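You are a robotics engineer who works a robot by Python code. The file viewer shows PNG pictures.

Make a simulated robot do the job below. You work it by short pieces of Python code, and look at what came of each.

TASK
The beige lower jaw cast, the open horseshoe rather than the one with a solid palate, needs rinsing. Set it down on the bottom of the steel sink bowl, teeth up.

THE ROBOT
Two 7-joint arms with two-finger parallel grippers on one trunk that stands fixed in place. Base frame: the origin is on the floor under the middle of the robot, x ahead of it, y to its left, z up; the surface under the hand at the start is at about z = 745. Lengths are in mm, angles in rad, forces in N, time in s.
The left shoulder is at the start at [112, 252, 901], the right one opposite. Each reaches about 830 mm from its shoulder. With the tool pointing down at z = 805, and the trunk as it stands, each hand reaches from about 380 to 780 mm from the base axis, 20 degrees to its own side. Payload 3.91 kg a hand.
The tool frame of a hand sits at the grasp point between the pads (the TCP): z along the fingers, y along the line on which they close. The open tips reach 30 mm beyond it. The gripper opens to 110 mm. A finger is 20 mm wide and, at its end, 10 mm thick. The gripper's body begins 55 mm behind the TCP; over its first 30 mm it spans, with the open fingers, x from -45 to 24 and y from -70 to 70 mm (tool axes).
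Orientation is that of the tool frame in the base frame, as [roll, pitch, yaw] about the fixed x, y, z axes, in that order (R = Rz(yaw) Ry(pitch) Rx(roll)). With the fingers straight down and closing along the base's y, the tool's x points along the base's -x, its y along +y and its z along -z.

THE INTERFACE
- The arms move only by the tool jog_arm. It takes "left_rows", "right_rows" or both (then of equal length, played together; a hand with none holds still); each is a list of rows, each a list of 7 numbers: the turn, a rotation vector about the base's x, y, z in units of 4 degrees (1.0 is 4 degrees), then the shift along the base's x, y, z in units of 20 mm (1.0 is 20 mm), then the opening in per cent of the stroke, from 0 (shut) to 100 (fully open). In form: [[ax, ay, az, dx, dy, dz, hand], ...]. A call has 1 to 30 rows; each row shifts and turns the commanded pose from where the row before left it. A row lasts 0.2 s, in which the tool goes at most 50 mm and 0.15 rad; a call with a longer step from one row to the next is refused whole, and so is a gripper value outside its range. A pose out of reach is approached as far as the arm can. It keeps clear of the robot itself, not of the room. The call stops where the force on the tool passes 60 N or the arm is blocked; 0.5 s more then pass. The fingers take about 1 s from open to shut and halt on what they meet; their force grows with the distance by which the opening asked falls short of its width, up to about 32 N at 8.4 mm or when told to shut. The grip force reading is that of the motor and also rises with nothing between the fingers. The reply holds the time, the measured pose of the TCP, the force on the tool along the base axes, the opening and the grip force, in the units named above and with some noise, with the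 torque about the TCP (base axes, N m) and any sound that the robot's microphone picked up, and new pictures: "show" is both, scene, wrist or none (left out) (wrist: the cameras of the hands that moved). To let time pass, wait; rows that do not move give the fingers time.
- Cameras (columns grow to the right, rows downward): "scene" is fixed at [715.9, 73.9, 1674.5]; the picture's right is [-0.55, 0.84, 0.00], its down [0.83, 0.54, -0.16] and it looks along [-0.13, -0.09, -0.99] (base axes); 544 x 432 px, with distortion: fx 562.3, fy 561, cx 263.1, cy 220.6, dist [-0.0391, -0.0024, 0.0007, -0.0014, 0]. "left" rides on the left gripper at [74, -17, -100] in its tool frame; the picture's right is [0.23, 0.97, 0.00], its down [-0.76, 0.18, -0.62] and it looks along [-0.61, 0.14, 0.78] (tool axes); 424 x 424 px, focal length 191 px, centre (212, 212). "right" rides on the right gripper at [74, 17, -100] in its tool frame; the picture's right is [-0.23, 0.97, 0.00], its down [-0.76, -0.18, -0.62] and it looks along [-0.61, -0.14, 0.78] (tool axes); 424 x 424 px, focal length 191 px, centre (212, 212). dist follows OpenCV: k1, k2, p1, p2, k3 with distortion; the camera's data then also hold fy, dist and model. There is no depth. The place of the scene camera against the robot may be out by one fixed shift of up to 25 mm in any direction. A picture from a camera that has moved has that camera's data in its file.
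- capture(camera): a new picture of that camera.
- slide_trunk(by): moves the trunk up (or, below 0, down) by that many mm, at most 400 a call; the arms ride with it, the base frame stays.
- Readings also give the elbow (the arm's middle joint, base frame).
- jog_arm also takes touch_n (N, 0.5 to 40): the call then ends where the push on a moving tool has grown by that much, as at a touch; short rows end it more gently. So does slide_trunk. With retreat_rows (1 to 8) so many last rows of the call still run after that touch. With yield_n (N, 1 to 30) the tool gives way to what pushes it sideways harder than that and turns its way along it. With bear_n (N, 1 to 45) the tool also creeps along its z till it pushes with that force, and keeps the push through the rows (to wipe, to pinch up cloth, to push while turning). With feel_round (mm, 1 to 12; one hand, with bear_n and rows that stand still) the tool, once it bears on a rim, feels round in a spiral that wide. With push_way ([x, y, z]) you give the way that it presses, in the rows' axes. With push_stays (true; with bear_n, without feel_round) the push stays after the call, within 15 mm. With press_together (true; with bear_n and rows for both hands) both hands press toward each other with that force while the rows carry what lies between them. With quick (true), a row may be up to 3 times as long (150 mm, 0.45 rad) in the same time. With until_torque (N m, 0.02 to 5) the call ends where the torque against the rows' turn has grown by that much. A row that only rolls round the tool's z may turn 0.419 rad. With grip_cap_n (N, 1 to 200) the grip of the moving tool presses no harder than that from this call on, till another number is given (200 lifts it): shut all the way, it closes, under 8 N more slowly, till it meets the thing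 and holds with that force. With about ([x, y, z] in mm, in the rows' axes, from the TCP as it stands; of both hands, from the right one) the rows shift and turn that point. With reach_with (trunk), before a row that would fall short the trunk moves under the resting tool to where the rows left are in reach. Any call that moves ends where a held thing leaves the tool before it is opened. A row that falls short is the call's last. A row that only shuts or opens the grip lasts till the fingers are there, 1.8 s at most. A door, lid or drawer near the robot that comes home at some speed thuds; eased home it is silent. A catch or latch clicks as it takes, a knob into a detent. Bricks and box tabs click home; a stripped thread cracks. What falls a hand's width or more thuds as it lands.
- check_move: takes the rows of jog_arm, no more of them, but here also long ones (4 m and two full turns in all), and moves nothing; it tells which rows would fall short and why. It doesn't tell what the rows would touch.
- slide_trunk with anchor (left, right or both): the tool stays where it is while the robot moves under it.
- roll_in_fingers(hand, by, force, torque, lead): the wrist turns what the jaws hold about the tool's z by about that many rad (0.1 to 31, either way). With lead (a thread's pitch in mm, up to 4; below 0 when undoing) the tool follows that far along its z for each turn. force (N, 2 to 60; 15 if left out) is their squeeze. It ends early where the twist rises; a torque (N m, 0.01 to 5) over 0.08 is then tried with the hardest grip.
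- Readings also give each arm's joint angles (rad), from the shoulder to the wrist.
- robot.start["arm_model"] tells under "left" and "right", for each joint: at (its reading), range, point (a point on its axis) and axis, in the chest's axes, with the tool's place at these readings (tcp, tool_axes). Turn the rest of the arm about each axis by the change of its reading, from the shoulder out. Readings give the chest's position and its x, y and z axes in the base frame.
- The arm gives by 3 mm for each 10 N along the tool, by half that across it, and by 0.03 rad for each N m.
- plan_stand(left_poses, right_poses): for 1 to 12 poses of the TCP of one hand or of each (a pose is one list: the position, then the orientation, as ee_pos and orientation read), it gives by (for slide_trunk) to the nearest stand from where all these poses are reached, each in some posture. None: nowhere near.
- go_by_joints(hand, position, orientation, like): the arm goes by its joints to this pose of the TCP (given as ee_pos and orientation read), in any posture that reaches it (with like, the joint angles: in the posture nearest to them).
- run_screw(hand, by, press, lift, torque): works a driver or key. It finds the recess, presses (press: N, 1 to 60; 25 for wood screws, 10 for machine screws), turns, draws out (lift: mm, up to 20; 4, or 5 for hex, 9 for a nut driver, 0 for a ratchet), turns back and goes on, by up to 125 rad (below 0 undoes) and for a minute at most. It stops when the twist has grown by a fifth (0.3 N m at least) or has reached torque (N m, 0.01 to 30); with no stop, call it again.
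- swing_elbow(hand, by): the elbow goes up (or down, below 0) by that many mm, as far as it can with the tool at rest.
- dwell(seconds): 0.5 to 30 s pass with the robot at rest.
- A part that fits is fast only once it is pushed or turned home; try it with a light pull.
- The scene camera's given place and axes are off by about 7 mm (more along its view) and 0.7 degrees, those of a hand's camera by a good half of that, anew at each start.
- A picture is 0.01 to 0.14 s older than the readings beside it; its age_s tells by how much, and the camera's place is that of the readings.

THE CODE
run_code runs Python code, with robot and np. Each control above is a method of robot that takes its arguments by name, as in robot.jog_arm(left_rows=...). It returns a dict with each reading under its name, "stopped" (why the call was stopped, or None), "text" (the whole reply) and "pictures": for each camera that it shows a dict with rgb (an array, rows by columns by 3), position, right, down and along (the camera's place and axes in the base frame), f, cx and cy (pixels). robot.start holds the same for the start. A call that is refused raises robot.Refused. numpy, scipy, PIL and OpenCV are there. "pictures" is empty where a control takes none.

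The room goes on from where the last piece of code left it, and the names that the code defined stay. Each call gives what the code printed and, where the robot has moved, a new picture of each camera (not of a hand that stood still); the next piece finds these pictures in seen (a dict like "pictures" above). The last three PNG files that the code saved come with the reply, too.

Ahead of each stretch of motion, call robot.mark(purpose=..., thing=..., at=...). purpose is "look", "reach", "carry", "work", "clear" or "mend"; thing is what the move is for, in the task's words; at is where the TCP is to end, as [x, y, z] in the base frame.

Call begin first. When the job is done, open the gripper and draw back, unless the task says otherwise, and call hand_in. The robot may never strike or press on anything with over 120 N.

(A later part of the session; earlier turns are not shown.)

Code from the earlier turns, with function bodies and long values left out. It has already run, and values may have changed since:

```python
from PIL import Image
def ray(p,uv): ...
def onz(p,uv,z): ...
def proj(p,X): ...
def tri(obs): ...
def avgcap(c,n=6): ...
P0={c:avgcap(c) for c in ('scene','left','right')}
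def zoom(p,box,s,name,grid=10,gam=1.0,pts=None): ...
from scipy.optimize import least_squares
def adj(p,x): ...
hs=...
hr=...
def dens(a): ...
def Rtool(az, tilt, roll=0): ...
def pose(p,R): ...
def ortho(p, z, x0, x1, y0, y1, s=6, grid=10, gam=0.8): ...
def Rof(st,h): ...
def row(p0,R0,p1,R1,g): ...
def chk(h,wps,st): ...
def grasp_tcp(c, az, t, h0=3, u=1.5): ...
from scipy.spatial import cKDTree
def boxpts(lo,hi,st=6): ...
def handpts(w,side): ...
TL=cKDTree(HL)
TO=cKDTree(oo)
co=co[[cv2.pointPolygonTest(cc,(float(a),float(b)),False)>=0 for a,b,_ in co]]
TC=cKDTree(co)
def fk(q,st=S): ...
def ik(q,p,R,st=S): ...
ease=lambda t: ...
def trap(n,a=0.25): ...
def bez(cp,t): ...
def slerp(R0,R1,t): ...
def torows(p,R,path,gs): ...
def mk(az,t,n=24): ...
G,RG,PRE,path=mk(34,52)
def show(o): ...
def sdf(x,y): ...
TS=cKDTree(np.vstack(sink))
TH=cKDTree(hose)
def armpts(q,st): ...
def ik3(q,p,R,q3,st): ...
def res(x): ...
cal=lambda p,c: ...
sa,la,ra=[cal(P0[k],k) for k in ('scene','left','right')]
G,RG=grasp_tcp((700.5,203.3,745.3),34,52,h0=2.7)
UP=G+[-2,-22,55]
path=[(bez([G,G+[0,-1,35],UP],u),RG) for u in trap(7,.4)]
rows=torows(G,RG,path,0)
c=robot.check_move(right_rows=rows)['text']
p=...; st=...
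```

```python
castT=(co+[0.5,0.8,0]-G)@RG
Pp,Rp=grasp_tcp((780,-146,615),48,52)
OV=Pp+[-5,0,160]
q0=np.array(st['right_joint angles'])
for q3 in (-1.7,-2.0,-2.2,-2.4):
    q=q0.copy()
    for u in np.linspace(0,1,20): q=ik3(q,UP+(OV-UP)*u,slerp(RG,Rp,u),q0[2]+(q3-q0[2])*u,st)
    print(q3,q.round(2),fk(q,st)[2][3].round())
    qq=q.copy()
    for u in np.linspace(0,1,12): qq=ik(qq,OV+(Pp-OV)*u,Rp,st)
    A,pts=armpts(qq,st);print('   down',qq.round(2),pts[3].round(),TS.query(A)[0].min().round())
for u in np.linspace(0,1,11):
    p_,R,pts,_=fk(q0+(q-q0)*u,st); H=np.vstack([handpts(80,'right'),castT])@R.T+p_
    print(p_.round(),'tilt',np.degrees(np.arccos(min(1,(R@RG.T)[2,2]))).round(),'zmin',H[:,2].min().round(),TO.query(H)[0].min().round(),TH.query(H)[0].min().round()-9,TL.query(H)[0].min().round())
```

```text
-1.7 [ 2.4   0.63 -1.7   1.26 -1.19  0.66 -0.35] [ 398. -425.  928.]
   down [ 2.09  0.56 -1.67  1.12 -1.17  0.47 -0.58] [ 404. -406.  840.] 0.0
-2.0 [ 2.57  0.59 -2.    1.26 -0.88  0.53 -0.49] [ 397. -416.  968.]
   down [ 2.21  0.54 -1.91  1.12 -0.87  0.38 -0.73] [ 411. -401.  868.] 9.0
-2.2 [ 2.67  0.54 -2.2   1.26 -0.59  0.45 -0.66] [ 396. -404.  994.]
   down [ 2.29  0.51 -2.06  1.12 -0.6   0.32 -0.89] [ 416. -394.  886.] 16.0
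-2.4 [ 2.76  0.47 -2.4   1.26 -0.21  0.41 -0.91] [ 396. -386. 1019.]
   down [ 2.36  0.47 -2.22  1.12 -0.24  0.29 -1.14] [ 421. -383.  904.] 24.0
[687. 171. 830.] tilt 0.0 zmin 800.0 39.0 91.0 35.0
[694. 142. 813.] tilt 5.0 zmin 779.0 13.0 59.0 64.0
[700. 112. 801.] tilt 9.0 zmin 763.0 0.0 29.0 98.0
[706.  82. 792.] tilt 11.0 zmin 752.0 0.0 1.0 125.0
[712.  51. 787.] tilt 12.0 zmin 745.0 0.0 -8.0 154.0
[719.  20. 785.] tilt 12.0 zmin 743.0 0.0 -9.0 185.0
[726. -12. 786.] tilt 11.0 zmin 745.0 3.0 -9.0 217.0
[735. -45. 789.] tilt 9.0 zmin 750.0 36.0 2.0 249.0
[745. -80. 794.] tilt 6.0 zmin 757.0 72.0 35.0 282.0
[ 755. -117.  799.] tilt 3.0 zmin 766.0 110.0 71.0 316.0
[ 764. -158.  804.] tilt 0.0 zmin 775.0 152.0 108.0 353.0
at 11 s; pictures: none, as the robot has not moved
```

```python
Pp,Rp=grasp_tcp((781,-145,615),52,52)
OV=Pp+[-4,0,155]
path=[(bez([UP,(695,60,845),(755,-150,855),OV],u),slerp(RG,Rp,u)) for u in trap(18,.3)]
rows=torows(UP,RG,path,0)
for p_,R in path:
    H=np.vstack([handpts(80,'right'),castT])@R.T+p_; print(p_.round(),TO.query(H)[0].min().round(),TH.query(H)[0].min().round()-9,TL.query(H)[0].min().round(),H[:,0].max().round())
c=robot.check_move(right_rows=rows+[row(OV,Rp,Pp,Rp,0)])['text'];print(c)
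if c.startswith('every'):
    robot.mark(purpose='carry',thing='beige lower jaw cast',at=[float(v) for v in Pp])
    st=robot.jog_arm(right_rows=rows); show(st)
    P2={c:avgcap(c) for c in ('scene','left','right')}
    zoom(P2['right'],(0,0,424,300),2.8,'a.png',gam=.6,grid=20)
```

```text
[686. 169. 830.] 37.0 90.0 38.0 743.0
[687. 158. 831.] 32.0 83.0 49.0 744.0
[689. 141. 833.] 29.0 72.0 60.0 745.0
[693. 117. 836.] 30.0 58.0 72.0 749.0
[698.  89. 838.] 33.0 48.0 95.0 753.0
[704.  58. 840.] 35.0 43.0 124.0 759.0
[711.  28. 841.] 36.0 43.0 154.0 766.0
[718.  -2. 842.] 36.0 43.0 185.0 773.0
[725. -32. 841.] 47.0 43.0 214.0 781.0
[733. -60. 839.] 66.0 48.0 242.0 789.0
[740. -85. 837.] 88.0 59.0 269.0 797.0
[ 747. -108.  832.] 109.0 73.0 294.0 804.0
[ 754. -127.  827.] 126.0 86.0 316.0 811.0
[ 759. -142.  820.] 139.0 97.0 334.0 816.0
[ 763. -151.  812.] 147.0 104.0 346.0 820.0
[ 765. -156.  806.] 151.0 107.0 354.0 823.0
[ 767. -157.  801.] 152.0 108.0 357.0 824.0
[ 767. -158.  799.] 153.0 109.0 358.0 825.0
every row is in reach
{'stopped': None, 'time': 15.0, 'left_ee_pos': [550.0, 235.8, 983.0], 'right_ee_pos': [767.9, -157.5, 799.6], 'right_orientation': [3.137, -0.904, 0.917], 'right_wrist_force': [1.4, -0.5, -0.1], 'right_torque': [-0.04, 0.02, -0.01], 'right_opening': 79.8, 'right_grip_force': 18.0, 'right_joint angles': [2.262, 0.604, -1.47, 1.182, -1.255, 0.801, -0.48], 'right_elbow': [402.3, -412.9, 894.3], "right joints allow a turn about the tool's z of": [4.189, -2.443], 'chest position': [97.4, -1.7, 914.1]}
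at 15 s; pictures: scene, right, a.png
```

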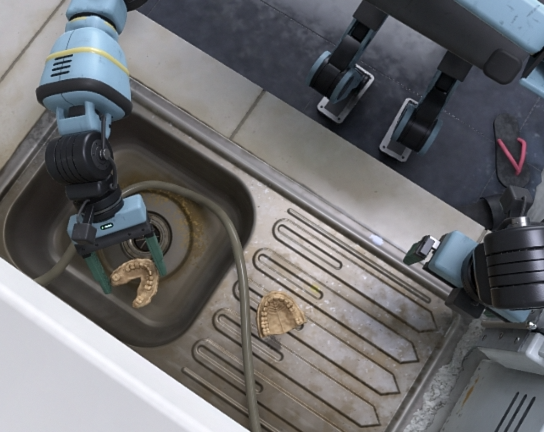

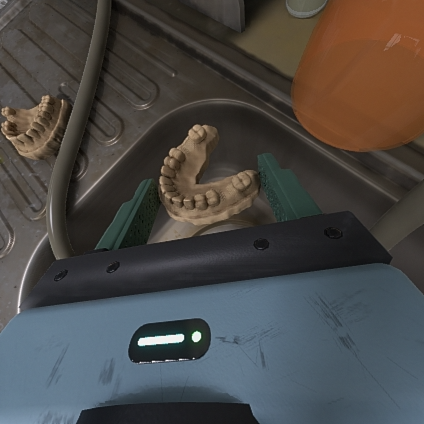

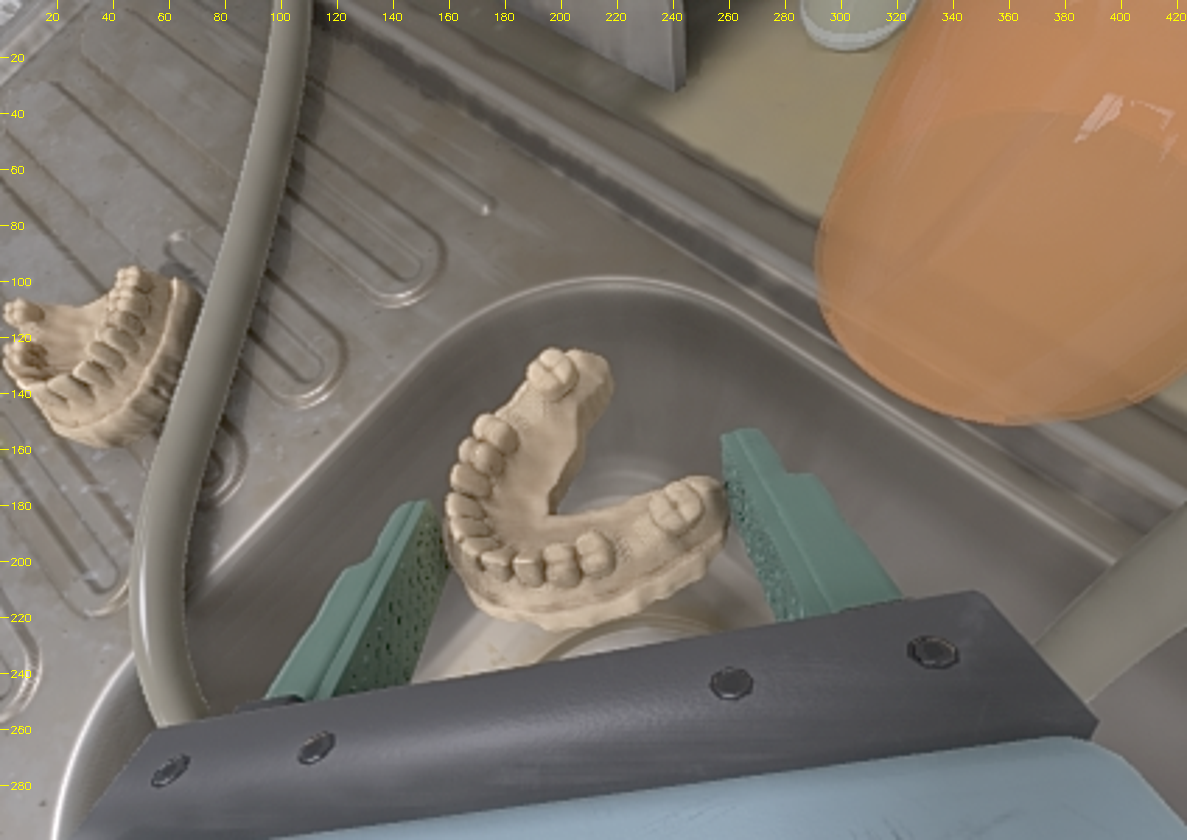

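```python
r2=cal(P2['right'],'right')
zoom(P2['right'],(330,150,424,290),7,'a.png',gam=.6)
zoom(P0['scene'],(10,160,170,300),6.5,'b.png',gam=.6)
zoom(P0['right'],(160,145,230,245),10,'c.png',gam=.7,grid=5)
h2=dens(np.array([(379,239),(400,218),(423,199)],float))
hs2=dens(hs[:7])[::12]
for uv in hs2:
    out=[]
    for cam,h in((r2,h2),(ra,dens(hr))):
        zs=np.arange(600,900,1.); Xs=np.array([onz(sa,uv,z) for z in zs]); pp=proj(cam,Xs)
        d=np.min(np.linalg.norm(pp[:,None]-h[None],axis=2),1); i=d.argmin(); ok=zs[d<1]
        out.append((Xs[i].round().tolist(),float(round(d[i],1)),(int(ok.min()),int(ok.max())) if len(ok) else None))
    print(uv.round(),out)
```

```text
[ 36. 282.] [([908.0, -337.0, 600.0], 13.1, None), ([908.0, -337.0, 600.0], 4.0, None)]
[ 42. 279.] [([892.0, -322.0, 627.0], 10.3, None), ([896.0, -332.0, 600.0], 2.6, None)]
[ 48. 275.] [([873.0, -301.0, 670.0], 7.4, None), ([884.0, -327.0, 600.0], 1.1, None)]
[ 54. 272.] [([856.0, -282.0, 709.0], 3.7, None), ([868.0, -312.0, 627.0], 0.0, (600, 670))]
[ 58. 268.] [([843.0, -270.0, 739.0], 3.2, None), ([851.0, -293.0, 676.0], 0.1, (600, 681))]
[ 62. 263.] [([830.0, -259.0, 767.0], 4.1, None), ([839.0, -287.0, 689.0], 0.2, (630, 693))]
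[ 66. 258.] [([817.0, -249.0, 794.0], 5.4, None), ([827.0, -282.0, 701.0], 0.4, (659, 705))]
[ 69. 253.] [([805.0, -240.0, 818.0], 8.7, None), ([816.0, -279.0, 712.0], 0.4, (674, 716))]
[ 73. 247.] [([792.0, -232.0, 843.0], 18.5, None), ([803.0, -275.0, 725.0], 0.1, (600, 731))]
[ 76. 241.] [([780.0, -226.0, 863.0], 37.2, None), ([791.0, -277.0, 723.0], 0.0, (600, 744))]
[ 80. 235.] [([771.0, -227.0, 864.0], 69.0, None), ([780.0, -279.0, 720.0], 0.0, (600, 756))]
[ 84. 230.] [([774.0, -323.0, 600.0], 92.2, None), ([767.0, -273.0, 736.0], 0.0, (600, 769))]
[ 88. 224.] [([760.0, -323.0, 600.0], 102.0, None), ([759.0, -310.0, 636.0], 0.0, (609, 782))]
[ 93. 218.] [([746.0, -323.0, 600.0], 111.9, None), ([745.0, -302.0, 656.0], 0.0, (630, 794))]
[ 97. 213.] [([734.0, -320.0, 600.0], 120.7, None), ([733.0, -300.0, 656.0], 0.1, (632, 804))]
[103. 208.] [([720.0, -317.0, 600.0], 130.3, None), ([720.0, -298.0, 653.0], 0.1, (627, 675))]
[108. 203.] [([707.0, -314.0, 600.0], 139.8, None), ([707.0, -297.0, 647.0], 0.0, (630, 670))]
[113. 199.] [([694.0, -310.0, 600.0], 148.4, None), ([695.0, -294.0, 645.0], 0.1, (633, 659))]
[120. 196.] [([682.0, -304.0, 600.0], 157.3, None), ([683.0, -290.0, 640.0], 0.0, (627, 653))]
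[126. 192.] [([669.0, -298.0, 600.0], 166.3, None), ([670.0, -286.0, 634.0], 0.0, (621, 647))]
at 15 s; pictures: a.png, b.png, c.png
```

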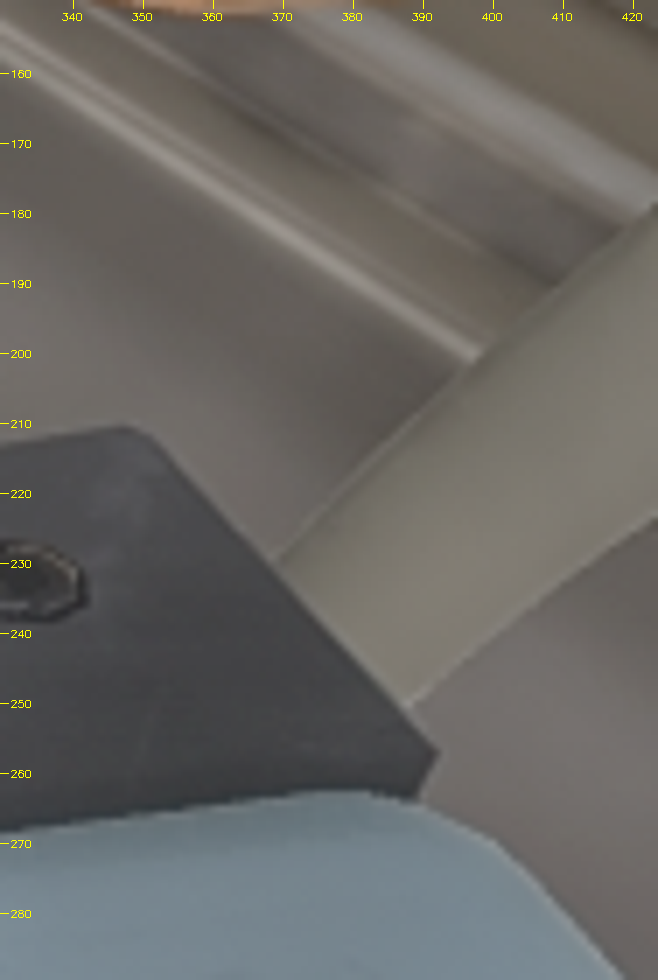

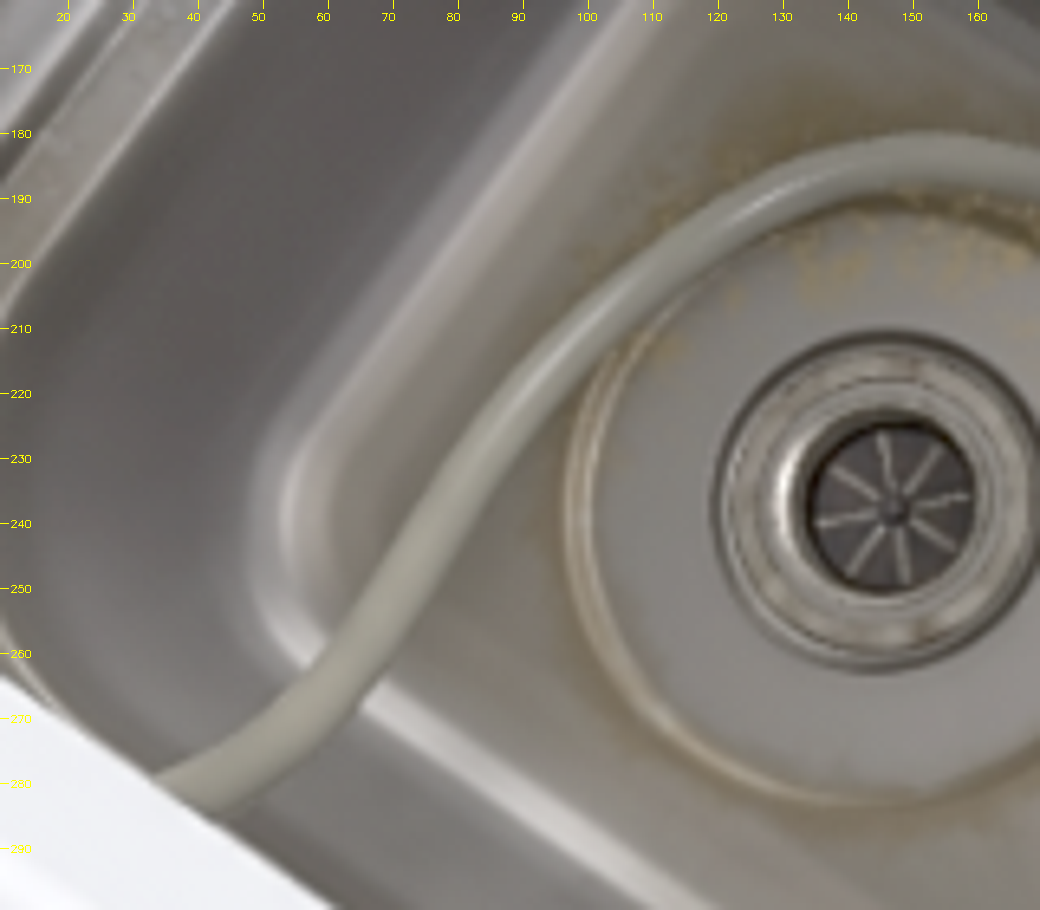

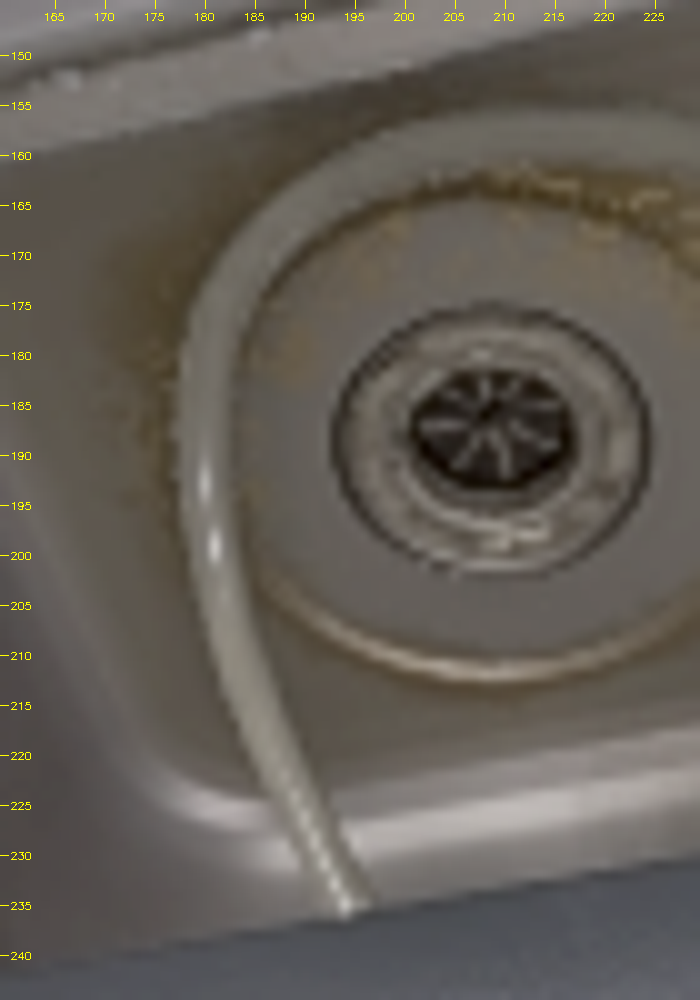

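```python
hs3=np.array([(173,187.5),(152,184),(135,187),(120,194.5),(106,204.3),(94,216),(83.5,229.5),(75,243),(67,256.5),(59.5,266.5),(49,275.3),(38,281.3)],float)
hr3=dens(np.array([(222,158.7),(210,158),(200,159),(192,163),(185,169),(180.8,177),(179.8,186),(180,195),(181.3,204),(183.8,213),(187.3,222),(191.5,230),(195,236),(201,246),(208,256)],float))
h2=dens(np.array([(340,282),(360,259),(378.5,240),(400,220),(423,201),(440,189)],float))
def dist(pp,h): return np.min(np.linalg.norm(pp[:,None]-h[None],axis=2),1)
def hres(z):
    X=np.array([onz(sa,uv,zz) for uv,zz in zip(hs3,z)]); t=np.diff(X,axis=0);t/=np.linalg.norm(t,axis=1)[:,None]
    dep=(X[-2]-r2['position'])@r2['along']
    return np.r_[dist(proj(ra,X[:8]),hr3)/.6,dist(proj(r2,X[-2:]),h2)/5,np.diff(t,axis=0).ravel()/.15,(dep-122)/12]
hz=least_squares(hres,np.array([630,628,630,638,650,668,690,715,740,760,775,785.])).x
HX=np.array([onz(sa,uv,zz) for uv,zz in zip(hs3,hz)]);print(HX.round(),proj(r2,HX[-4:]).round())
TH=cKDTree(dens(np.vstack([HX[::-1],[(605,-164,658),(611,-109,706),(630,-66,745),(656,-31,760),(690,1,762)]])))
# ring height
ring_s=[(98,237),(110,270),(145,283),(150,191),(191.5,237),(105,214)]
ring_r=[(209,212.3),(236,189),(209,163.7),(195,209.3),(225,208.5)]
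def rres(x): return [np.hypot(*(onz(c,uv,x[2])[:2]-x[:2]))-x[3] for c,L in((sa,ring_s),(ra,ring_r),(r2,[(232,219.5),(197,232)])) for uv in L]
o=least_squares(rres,[717,-213,615,90]);print('ring',o.x.round(1),np.round(o.fun,1))
H8=np.vstack([handpts(94,'right')])
for az in (40,43,46,49,52):
    Pq,Rq=grasp_tcp((783,-143,617),az,52)
    q=np.array(st['right_joint angles'])
    for q3 in np.linspace(q[2],-2.5,12): q=ik3(q,OV,Rp,q3,st)
    ez=fk(q,st)[2][3];mh=99
    for u in np.linspace(0,1,14):
        p_=OV+(Pq-OV)*u;R=slerp(Rp,Rq,min(1,u*1.4));q=ik(q,p_,R,st);mh=min(mh,TH.query(H8@R.T+p_)[0].min()-8)
    A,pts=armpts(q,st);print(az,ez.round(),'hose',round(mh),'rim',TS.query(A)[0].min().round(),q.round(2),pts[3].round())
```

```text
[[ 613. -219.  629.]
 [ 629. -256.  630.]
 [ 653. -278.  634.]
 [ 681. -290.  643.]
 [ 710. -296.  656.]
 [ 740. -296.  672.]
 [ 770. -290.  691.]
 [ 796. -282.  709.]
 [ 821. -272.  727.]
 [ 840. -267.  742.]
 [ 858. -267.  760.]
 [ 874. -270.  775.]] [[358. 263.]
 [379. 242.]
 [411. 221.]
 [452. 202.]]
ring [ 719.6 -210.1  624.4   88.6] [-0.5  0.6 -0.5 -0.3  0.6 -0.4 -0.4 -3.6  0.9  0.3  1.1  0.9  1.4]
40 [ 401. -370. 1023.] hose 30 rim 28.0 [ 2.46  0.41 -2.4   1.21  0.1   0.11 -1.25] [ 425. -367.  932.]
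43 [ 401. -370. 1023.] hose 26 rim 28.0 [ 2.44  0.41 -2.38  1.17  0.1   0.18 -1.3 ] [ 425. -369.  926.]
46 [ 401. -370. 1023.] hose 22 rim 29.0 [ 2.42  0.42 -2.36  1.13  0.09  0.25 -1.34] [ 425. -369.  922.]
49 [ 401. -370. 1023.] hose 19 rim 32.0 [ 2.41  0.42 -2.35  1.09  0.09  0.32 -1.38] [ 426. -368.  917.]
52 [ 401. -370. 1023.] hose 16 rim 34.0 [ 2.39  0.41 -2.34  1.04  0.09  0.39 -1.42] [ 427. -367.  912.]
at 15 s; pictures: none, as the robot has not moved
```

```python
Pq,Rq=grasp_tcp((783,-143,622),45,52); print(Pq)
robot.mark(purpose='carry',thing='beige lower jaw cast',at=[float(v) for v in Pq])
st=robot.swing_elbow(hand='right',by=125); show(st); print(st['text'][:300])
```

```text
[ 771.69781179 -154.30218821  651.3499518 ]
{'stopped': None, 'time': 17.2, 'left_ee_pos': [550.2, 235.7, 982.7], 'right_ee_pos': [767.7, -156.4, 798.7], 'right_orientation': [3.138, -0.904, 0.915], 'right_wrist_force': [0.1, 1.0, -0.5], 'right_torque': [-0.02, 0.01, 0.03], 'right_opening': 79.8, 'right_grip_force': 17.8, 'right_joint angles': [2.751, 0.422, -2.468, 1.183, 0.026, 0.499, -1.152], 'right_elbow': [404.8, -368.2, 1019.1], 'chest position': [97.7, -1.8, 913.7]}
time: 17.2
left_ee_pos: [550.2, 235.7, 982.7]
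left_orientation: [3.141, 0.002, 3.142]
left_wrist_force: [-0.9, -1.1, -0.5]
left_torque: [0.02, 0.02, 0.01]
left_opening: 109.9
left_grip_force: 0.1
left_joint angles: [2.759, 0.667, -1.44, 1.47, -1.215, 2.011, -2.232]
left_elbow: [359.3, 437.4, 1032.0]
at 17 s; pictures: scene
```

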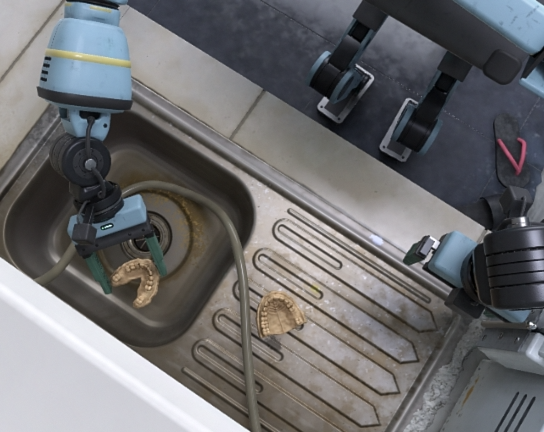

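```python
LOW=Pq+[0,0,35]
path=[(bez([OV,Pq+[0,0,95],LOW],u),slerp(Rp,Rq,min(1,u*1.4))) for u in trap(10,.35)]
rows=torows(OV,Rp,path,0)
c=robot.check_move(right_rows=rows+[row(LOW,Rq,Pq-[0,0,12],Rq,0)])['text'];print(c)
if c.startswith('every'):
    st=robot.jog_arm(right_rows=rows); show(st)
    q=np.array(st['right_joint angles']);A,pts=armpts(q,st);print('rim now',TS.query(A)[0].min().round())
    q=ik(q,Pq-[0,0,6],Rq,st);A,pts=armpts(q,st);print('rim at end',TS.query(A)[0].min().round(),q.round(2))
    P3={c:avgcap(c,4) for c in ('scene','left','right')}
    zoom(P3['right'],(0,0,424,300),2.6,'a.png',gam=.6,grid=20)
    zoom(P3['scene'],(0,0,300,360),3,'b.png',gam=.65,grid=20)
    zoom(P3['left'],(0,0,160,240),4,'c.png',gam=.65,grid=20)
```

```text
every row is in reach
{'stopped': None, 'time': 19.7, 'left_ee_pos': [549.9, 235.8, 983.1], 'right_ee_pos': [772.7, -154.1, 686.1], 'right_orientation': [-3.141, -0.905, 0.789], 'right_wrist_force': [-0.5, 0.4, -0.7], 'right_torque': [0.01, 0.01, 0.03], 'right_opening': 79.8, 'right_grip_force': 18.0, 'right_joint angles': [2.484, 0.457, -2.307, 1.189, -0.274, 0.257, -0.977], 'right_elbow': [416.5, -380.4, 941.0], "right joints allow a turn about the tool's z of": [4.538, -2.618], 'chest position': [96.6, -0.3, 915.2]}
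rim now 57.0
rim at end 24.0 [ 2.37  0.46 -2.24  1.14 -0.29  0.23 -1.04]
at 20 s; pictures: scene, right, a.png, b.png, c.png
```

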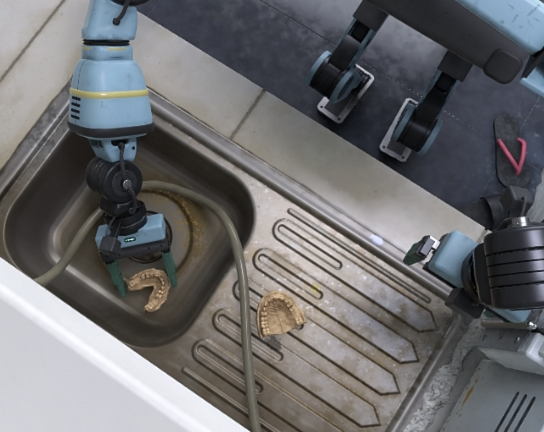

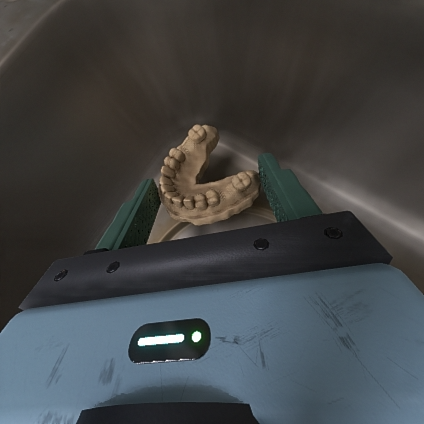

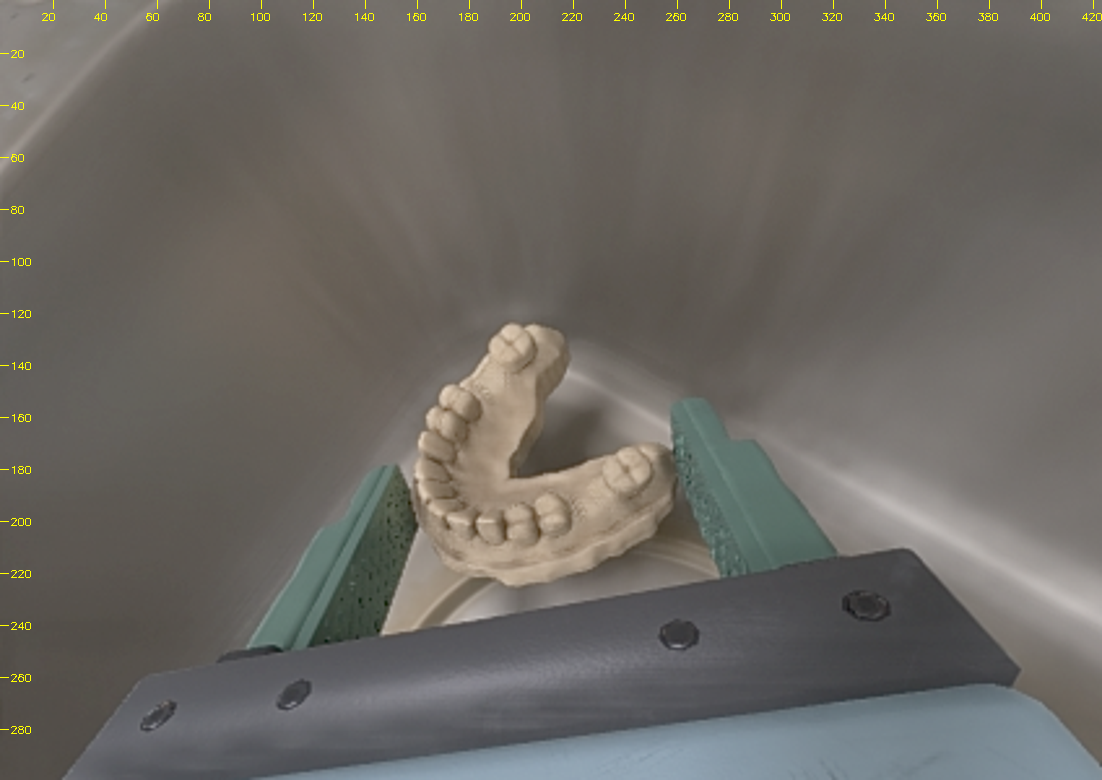

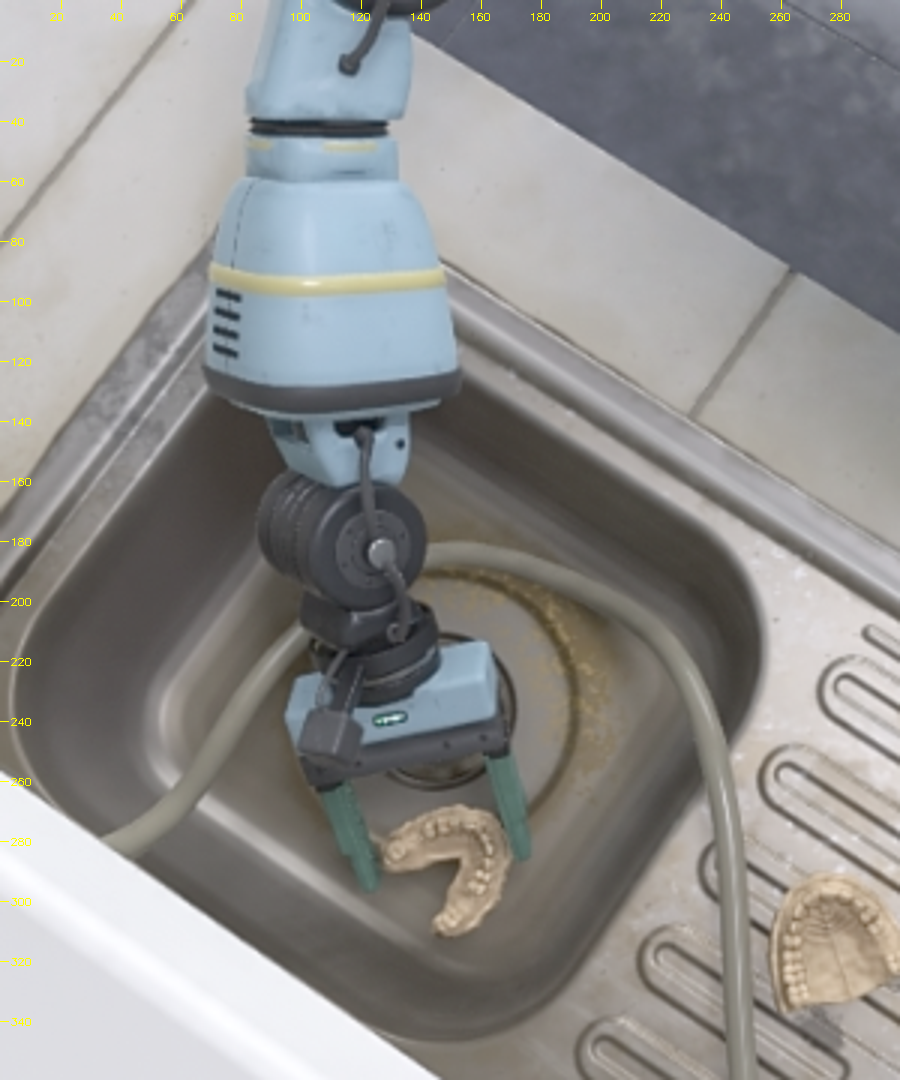

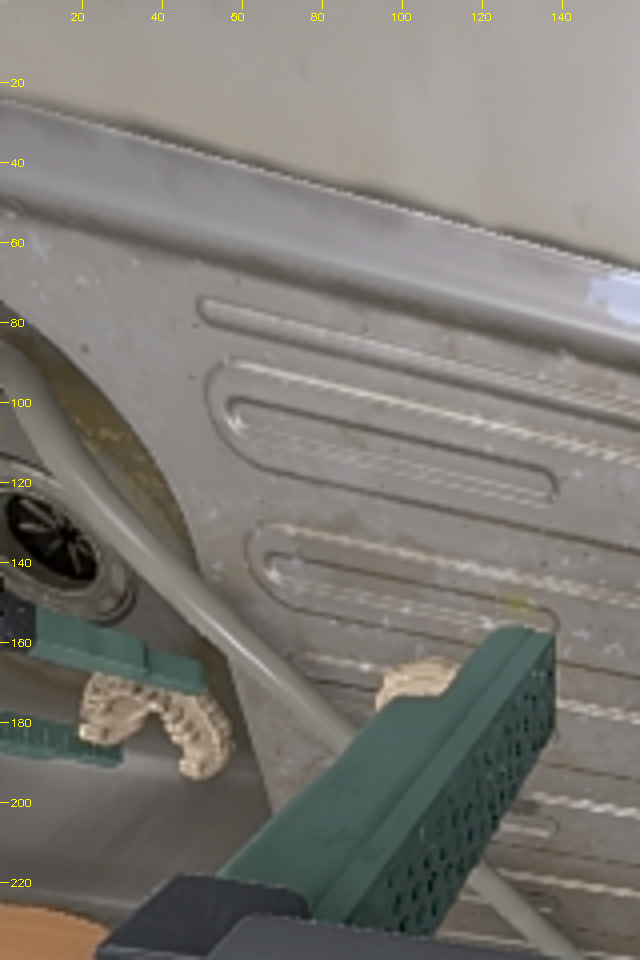

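```python
dz=[3,5,5,5,4,3]+[2]*9
st=robot.jog_arm(right_rows=[[0,0,0,0,0,-d/20,0] for d in dz],touch_n=2.5); show(st)
q=np.array(st['right_joint angles']);A,pts=armpts(q,st);print('rim now',TS.query(A)[0].min().round())
P4={c:avgcap(c,4) for c in ('scene','right')}
zoom(P4['right'],(100,90,320,260),5,'a.png',gam=.6)
zoom(P4['scene'],(0,0,300,360),3,'b.png',gam=.65,grid=20)
```

```text
{'stopped': "stopped in row 13 (right hand): the force on the tool changed by as much as was asked; the commanded pose now lies on the row's line, as far along as the tool got", 'time': 22.7, 'left_ee_pos': [549.9, 235.8, 983.0], 'right_ee_pos': [772.8, -154.1, 650.2], 'right_orientation': [3.14, -0.905, 0.789], 'right_wrist_force': [0.0, 0.3, 0.8], 'right_torque': [-0.04, -0.03, -0.03], 'right_opening': 79.8, 'right_grip_force': 18.3, 'right_joint angles': [2.384, 0.456, -2.251, 1.14, -0.293, 0.243, -1.026], 'right_elbow': [423.7, -376.9, 912.1], "right joints allow a turn about the tool's z of": [4.712, -2.618], 'chest position': [96.6, -0.3, 915.2]}
rim now 29.0
at 23 s; pictures: scene, right, a.png, b.png
```

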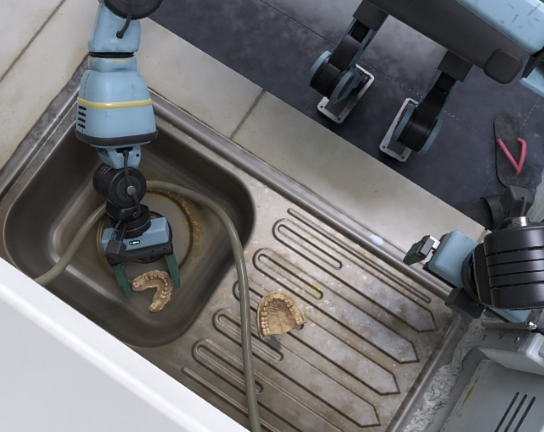

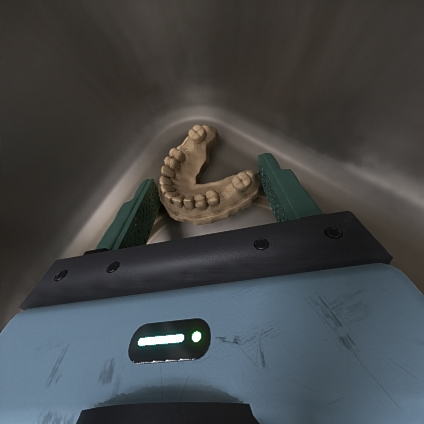

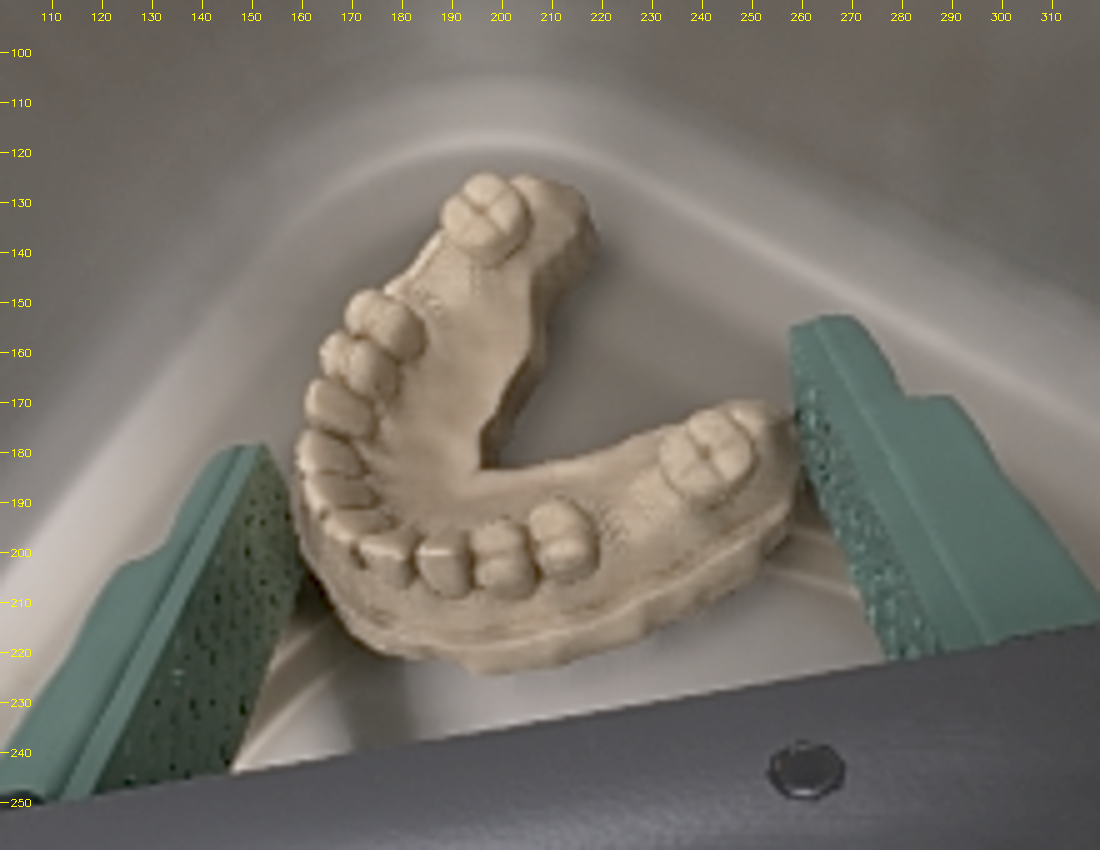

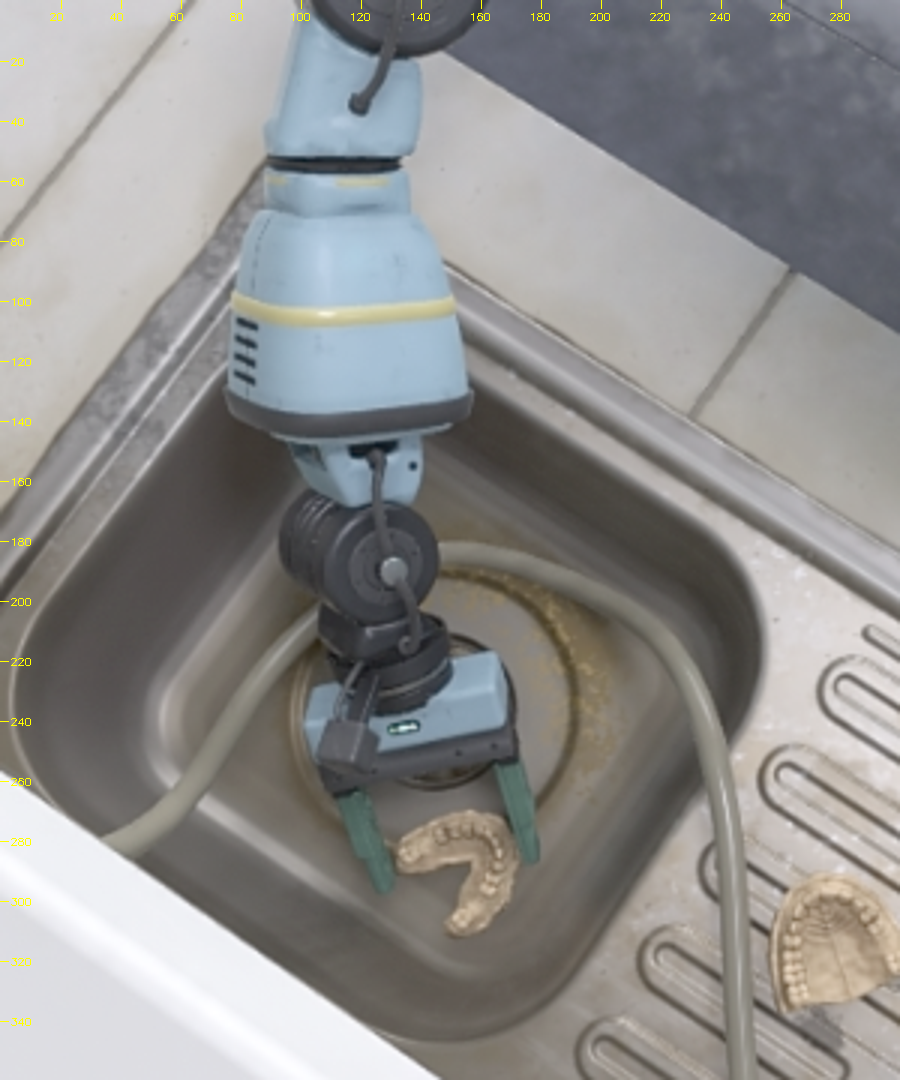

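```python
here=np.array(st['right_ee_pos']); END=np.array([715,-160,850.])
path=[(bez([here,here+[-2,-2,70],here+[-15,-3,150],END],u),Rq) for u in trap(13,.35)]
rows=torows(here,Rq,path,86)
print([int(TH.query(handpts(97,'right')@R.T+p_)[0].min()-8) for p_,R in path])
c=robot.check_move(right_rows=rows)['text'];print(c)
if c.startswith('every'):
    robot.mark(purpose='clear',thing='beige lower jaw cast',at=[float(v) for v in END])
    st=robot.jog_arm(right_rows=[[0,0,0,0,0,0,86]]); show(st)
    if st['right_opening']>90:
        st=robot.jog_arm(right_rows=rows); show(st)
    P5={c:avgcap(c,4) for c in ('scene','right')}
    zoom(P5['right'],(100,90,320,260),5,'a.png',gam=.6)
    Image.fromarray(np.hstack([P0['scene']['rgb'][100:420,:390],P5['scene']['rgb'][100:420,:390]])).resize((1560,640),Image.BICUBIC).save('b.png')
```

```text
[24, 28, 34, 41, 50, 58, 67, 78, 85, 86, 89, 92, 93]
every row is in reach
{'stopped': None, 'time': 23.2, 'left_ee_pos': [549.9, 235.8, 983.0], 'right_ee_pos': [772.8, -154.1, 650.2], 'right_orientation': [3.14, -0.905, 0.789], 'right_wrist_force': [0.5, -0.2, 0.5], 'right_mean force': [-0.31, 0.05, -0.26], 'right_torque': [0.01, 0.02, 0.0], 'right_opening': 94.4, 'right_grip_force': 0.1, 'right_joint angles': [2.384, 0.456, -2.251, 1.14, -0.293, 0.243, -1.026], 'right_elbow': [423.7, -376.9, 912.1], "right joints allow a turn about the tool's z of": [4.712, -2.618], 'chest position': [96.6, -0.3, 915.2]}
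{'stopped': None, 'time': 26.1, 'left_ee_pos': [549.9, 235.8, 982.8], 'right_ee_pos': [714.4, -160.8, 850.8], 'right_orientation': [3.14, -0.905, 0.789], 'right_wrist_force': [-0.4, 0.1, 0.1], 'right_torque': [0.04, -0.01, -0.03], 'right_opening': 94.4, 'right_grip_force': 0.1, 'right_joint angles': [2.911, 0.602, -2.347, 1.536, -0.703, 0.368, -0.393], 'right_elbow': [357.0, -425.0, 1048.7], "right joints allow a turn about the tool's z of": [3.491, -2.967], 'chest position': [96.6, 0.2, 913.9]}
at 26 s; pictures: scene, right, a.png, b.png
```

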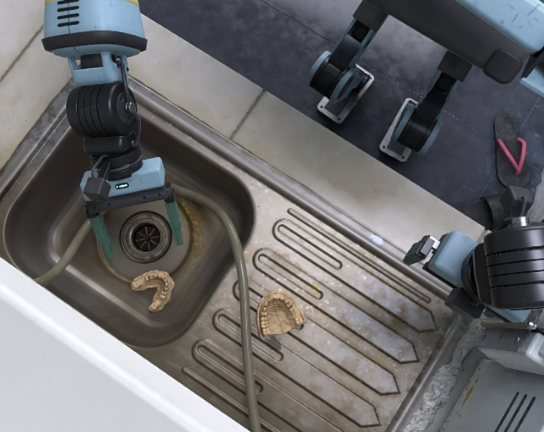

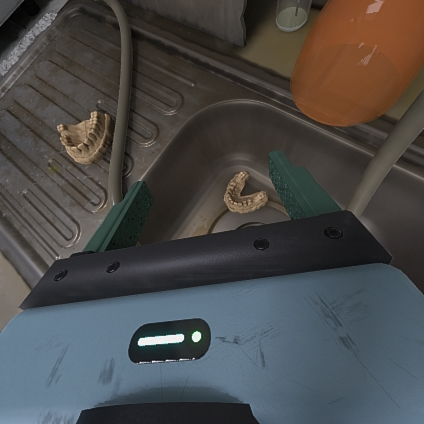

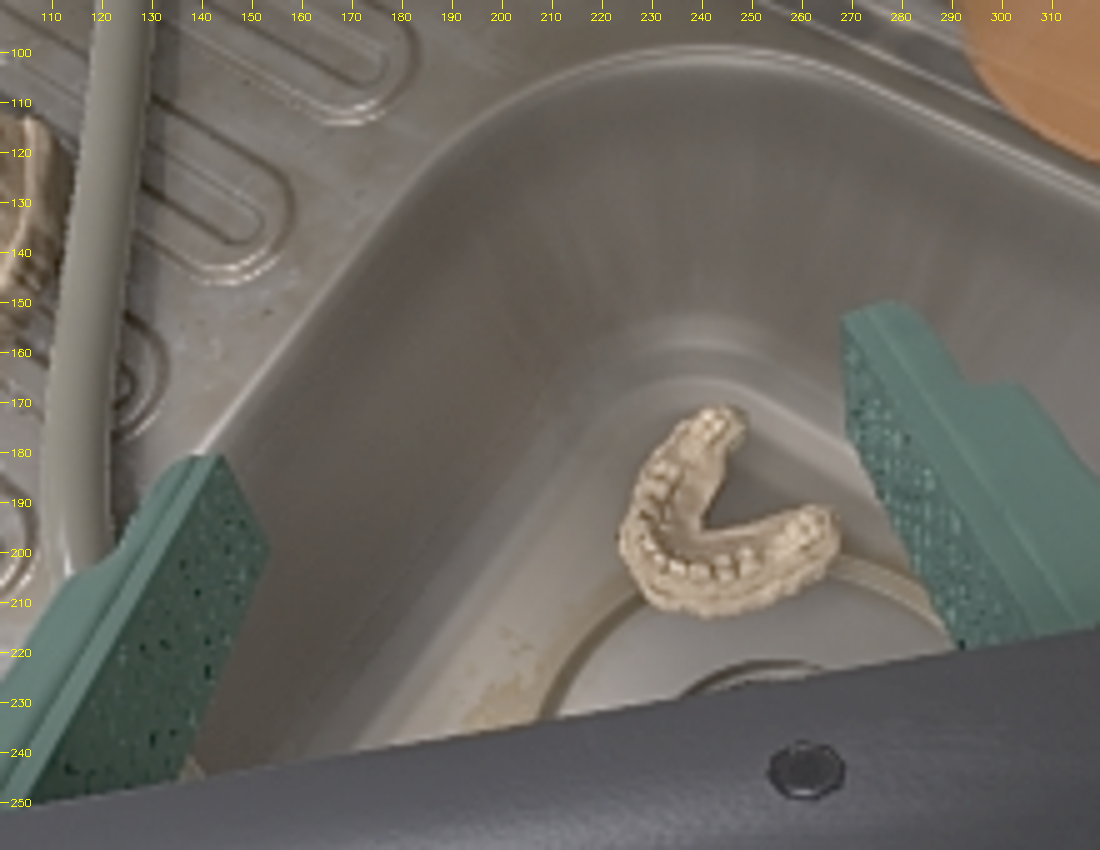

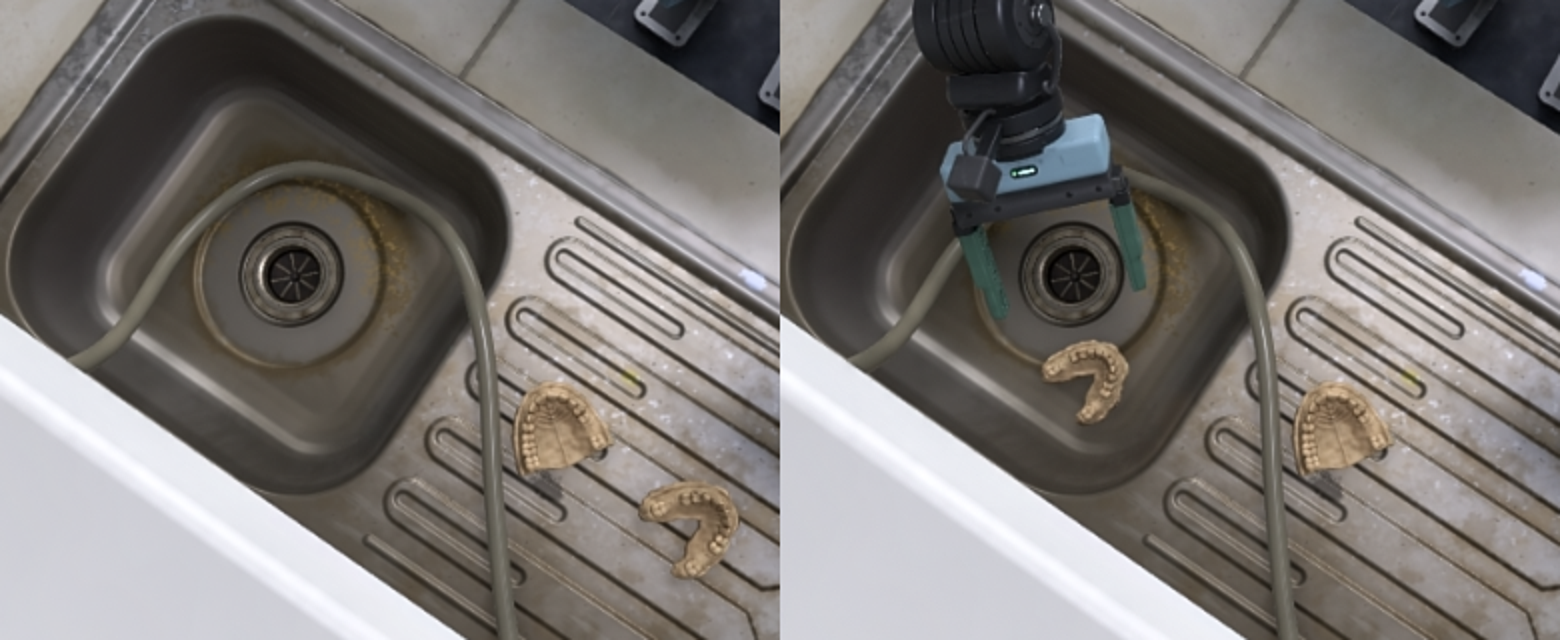

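Request:
hand_in()

```text
Handed in.
```

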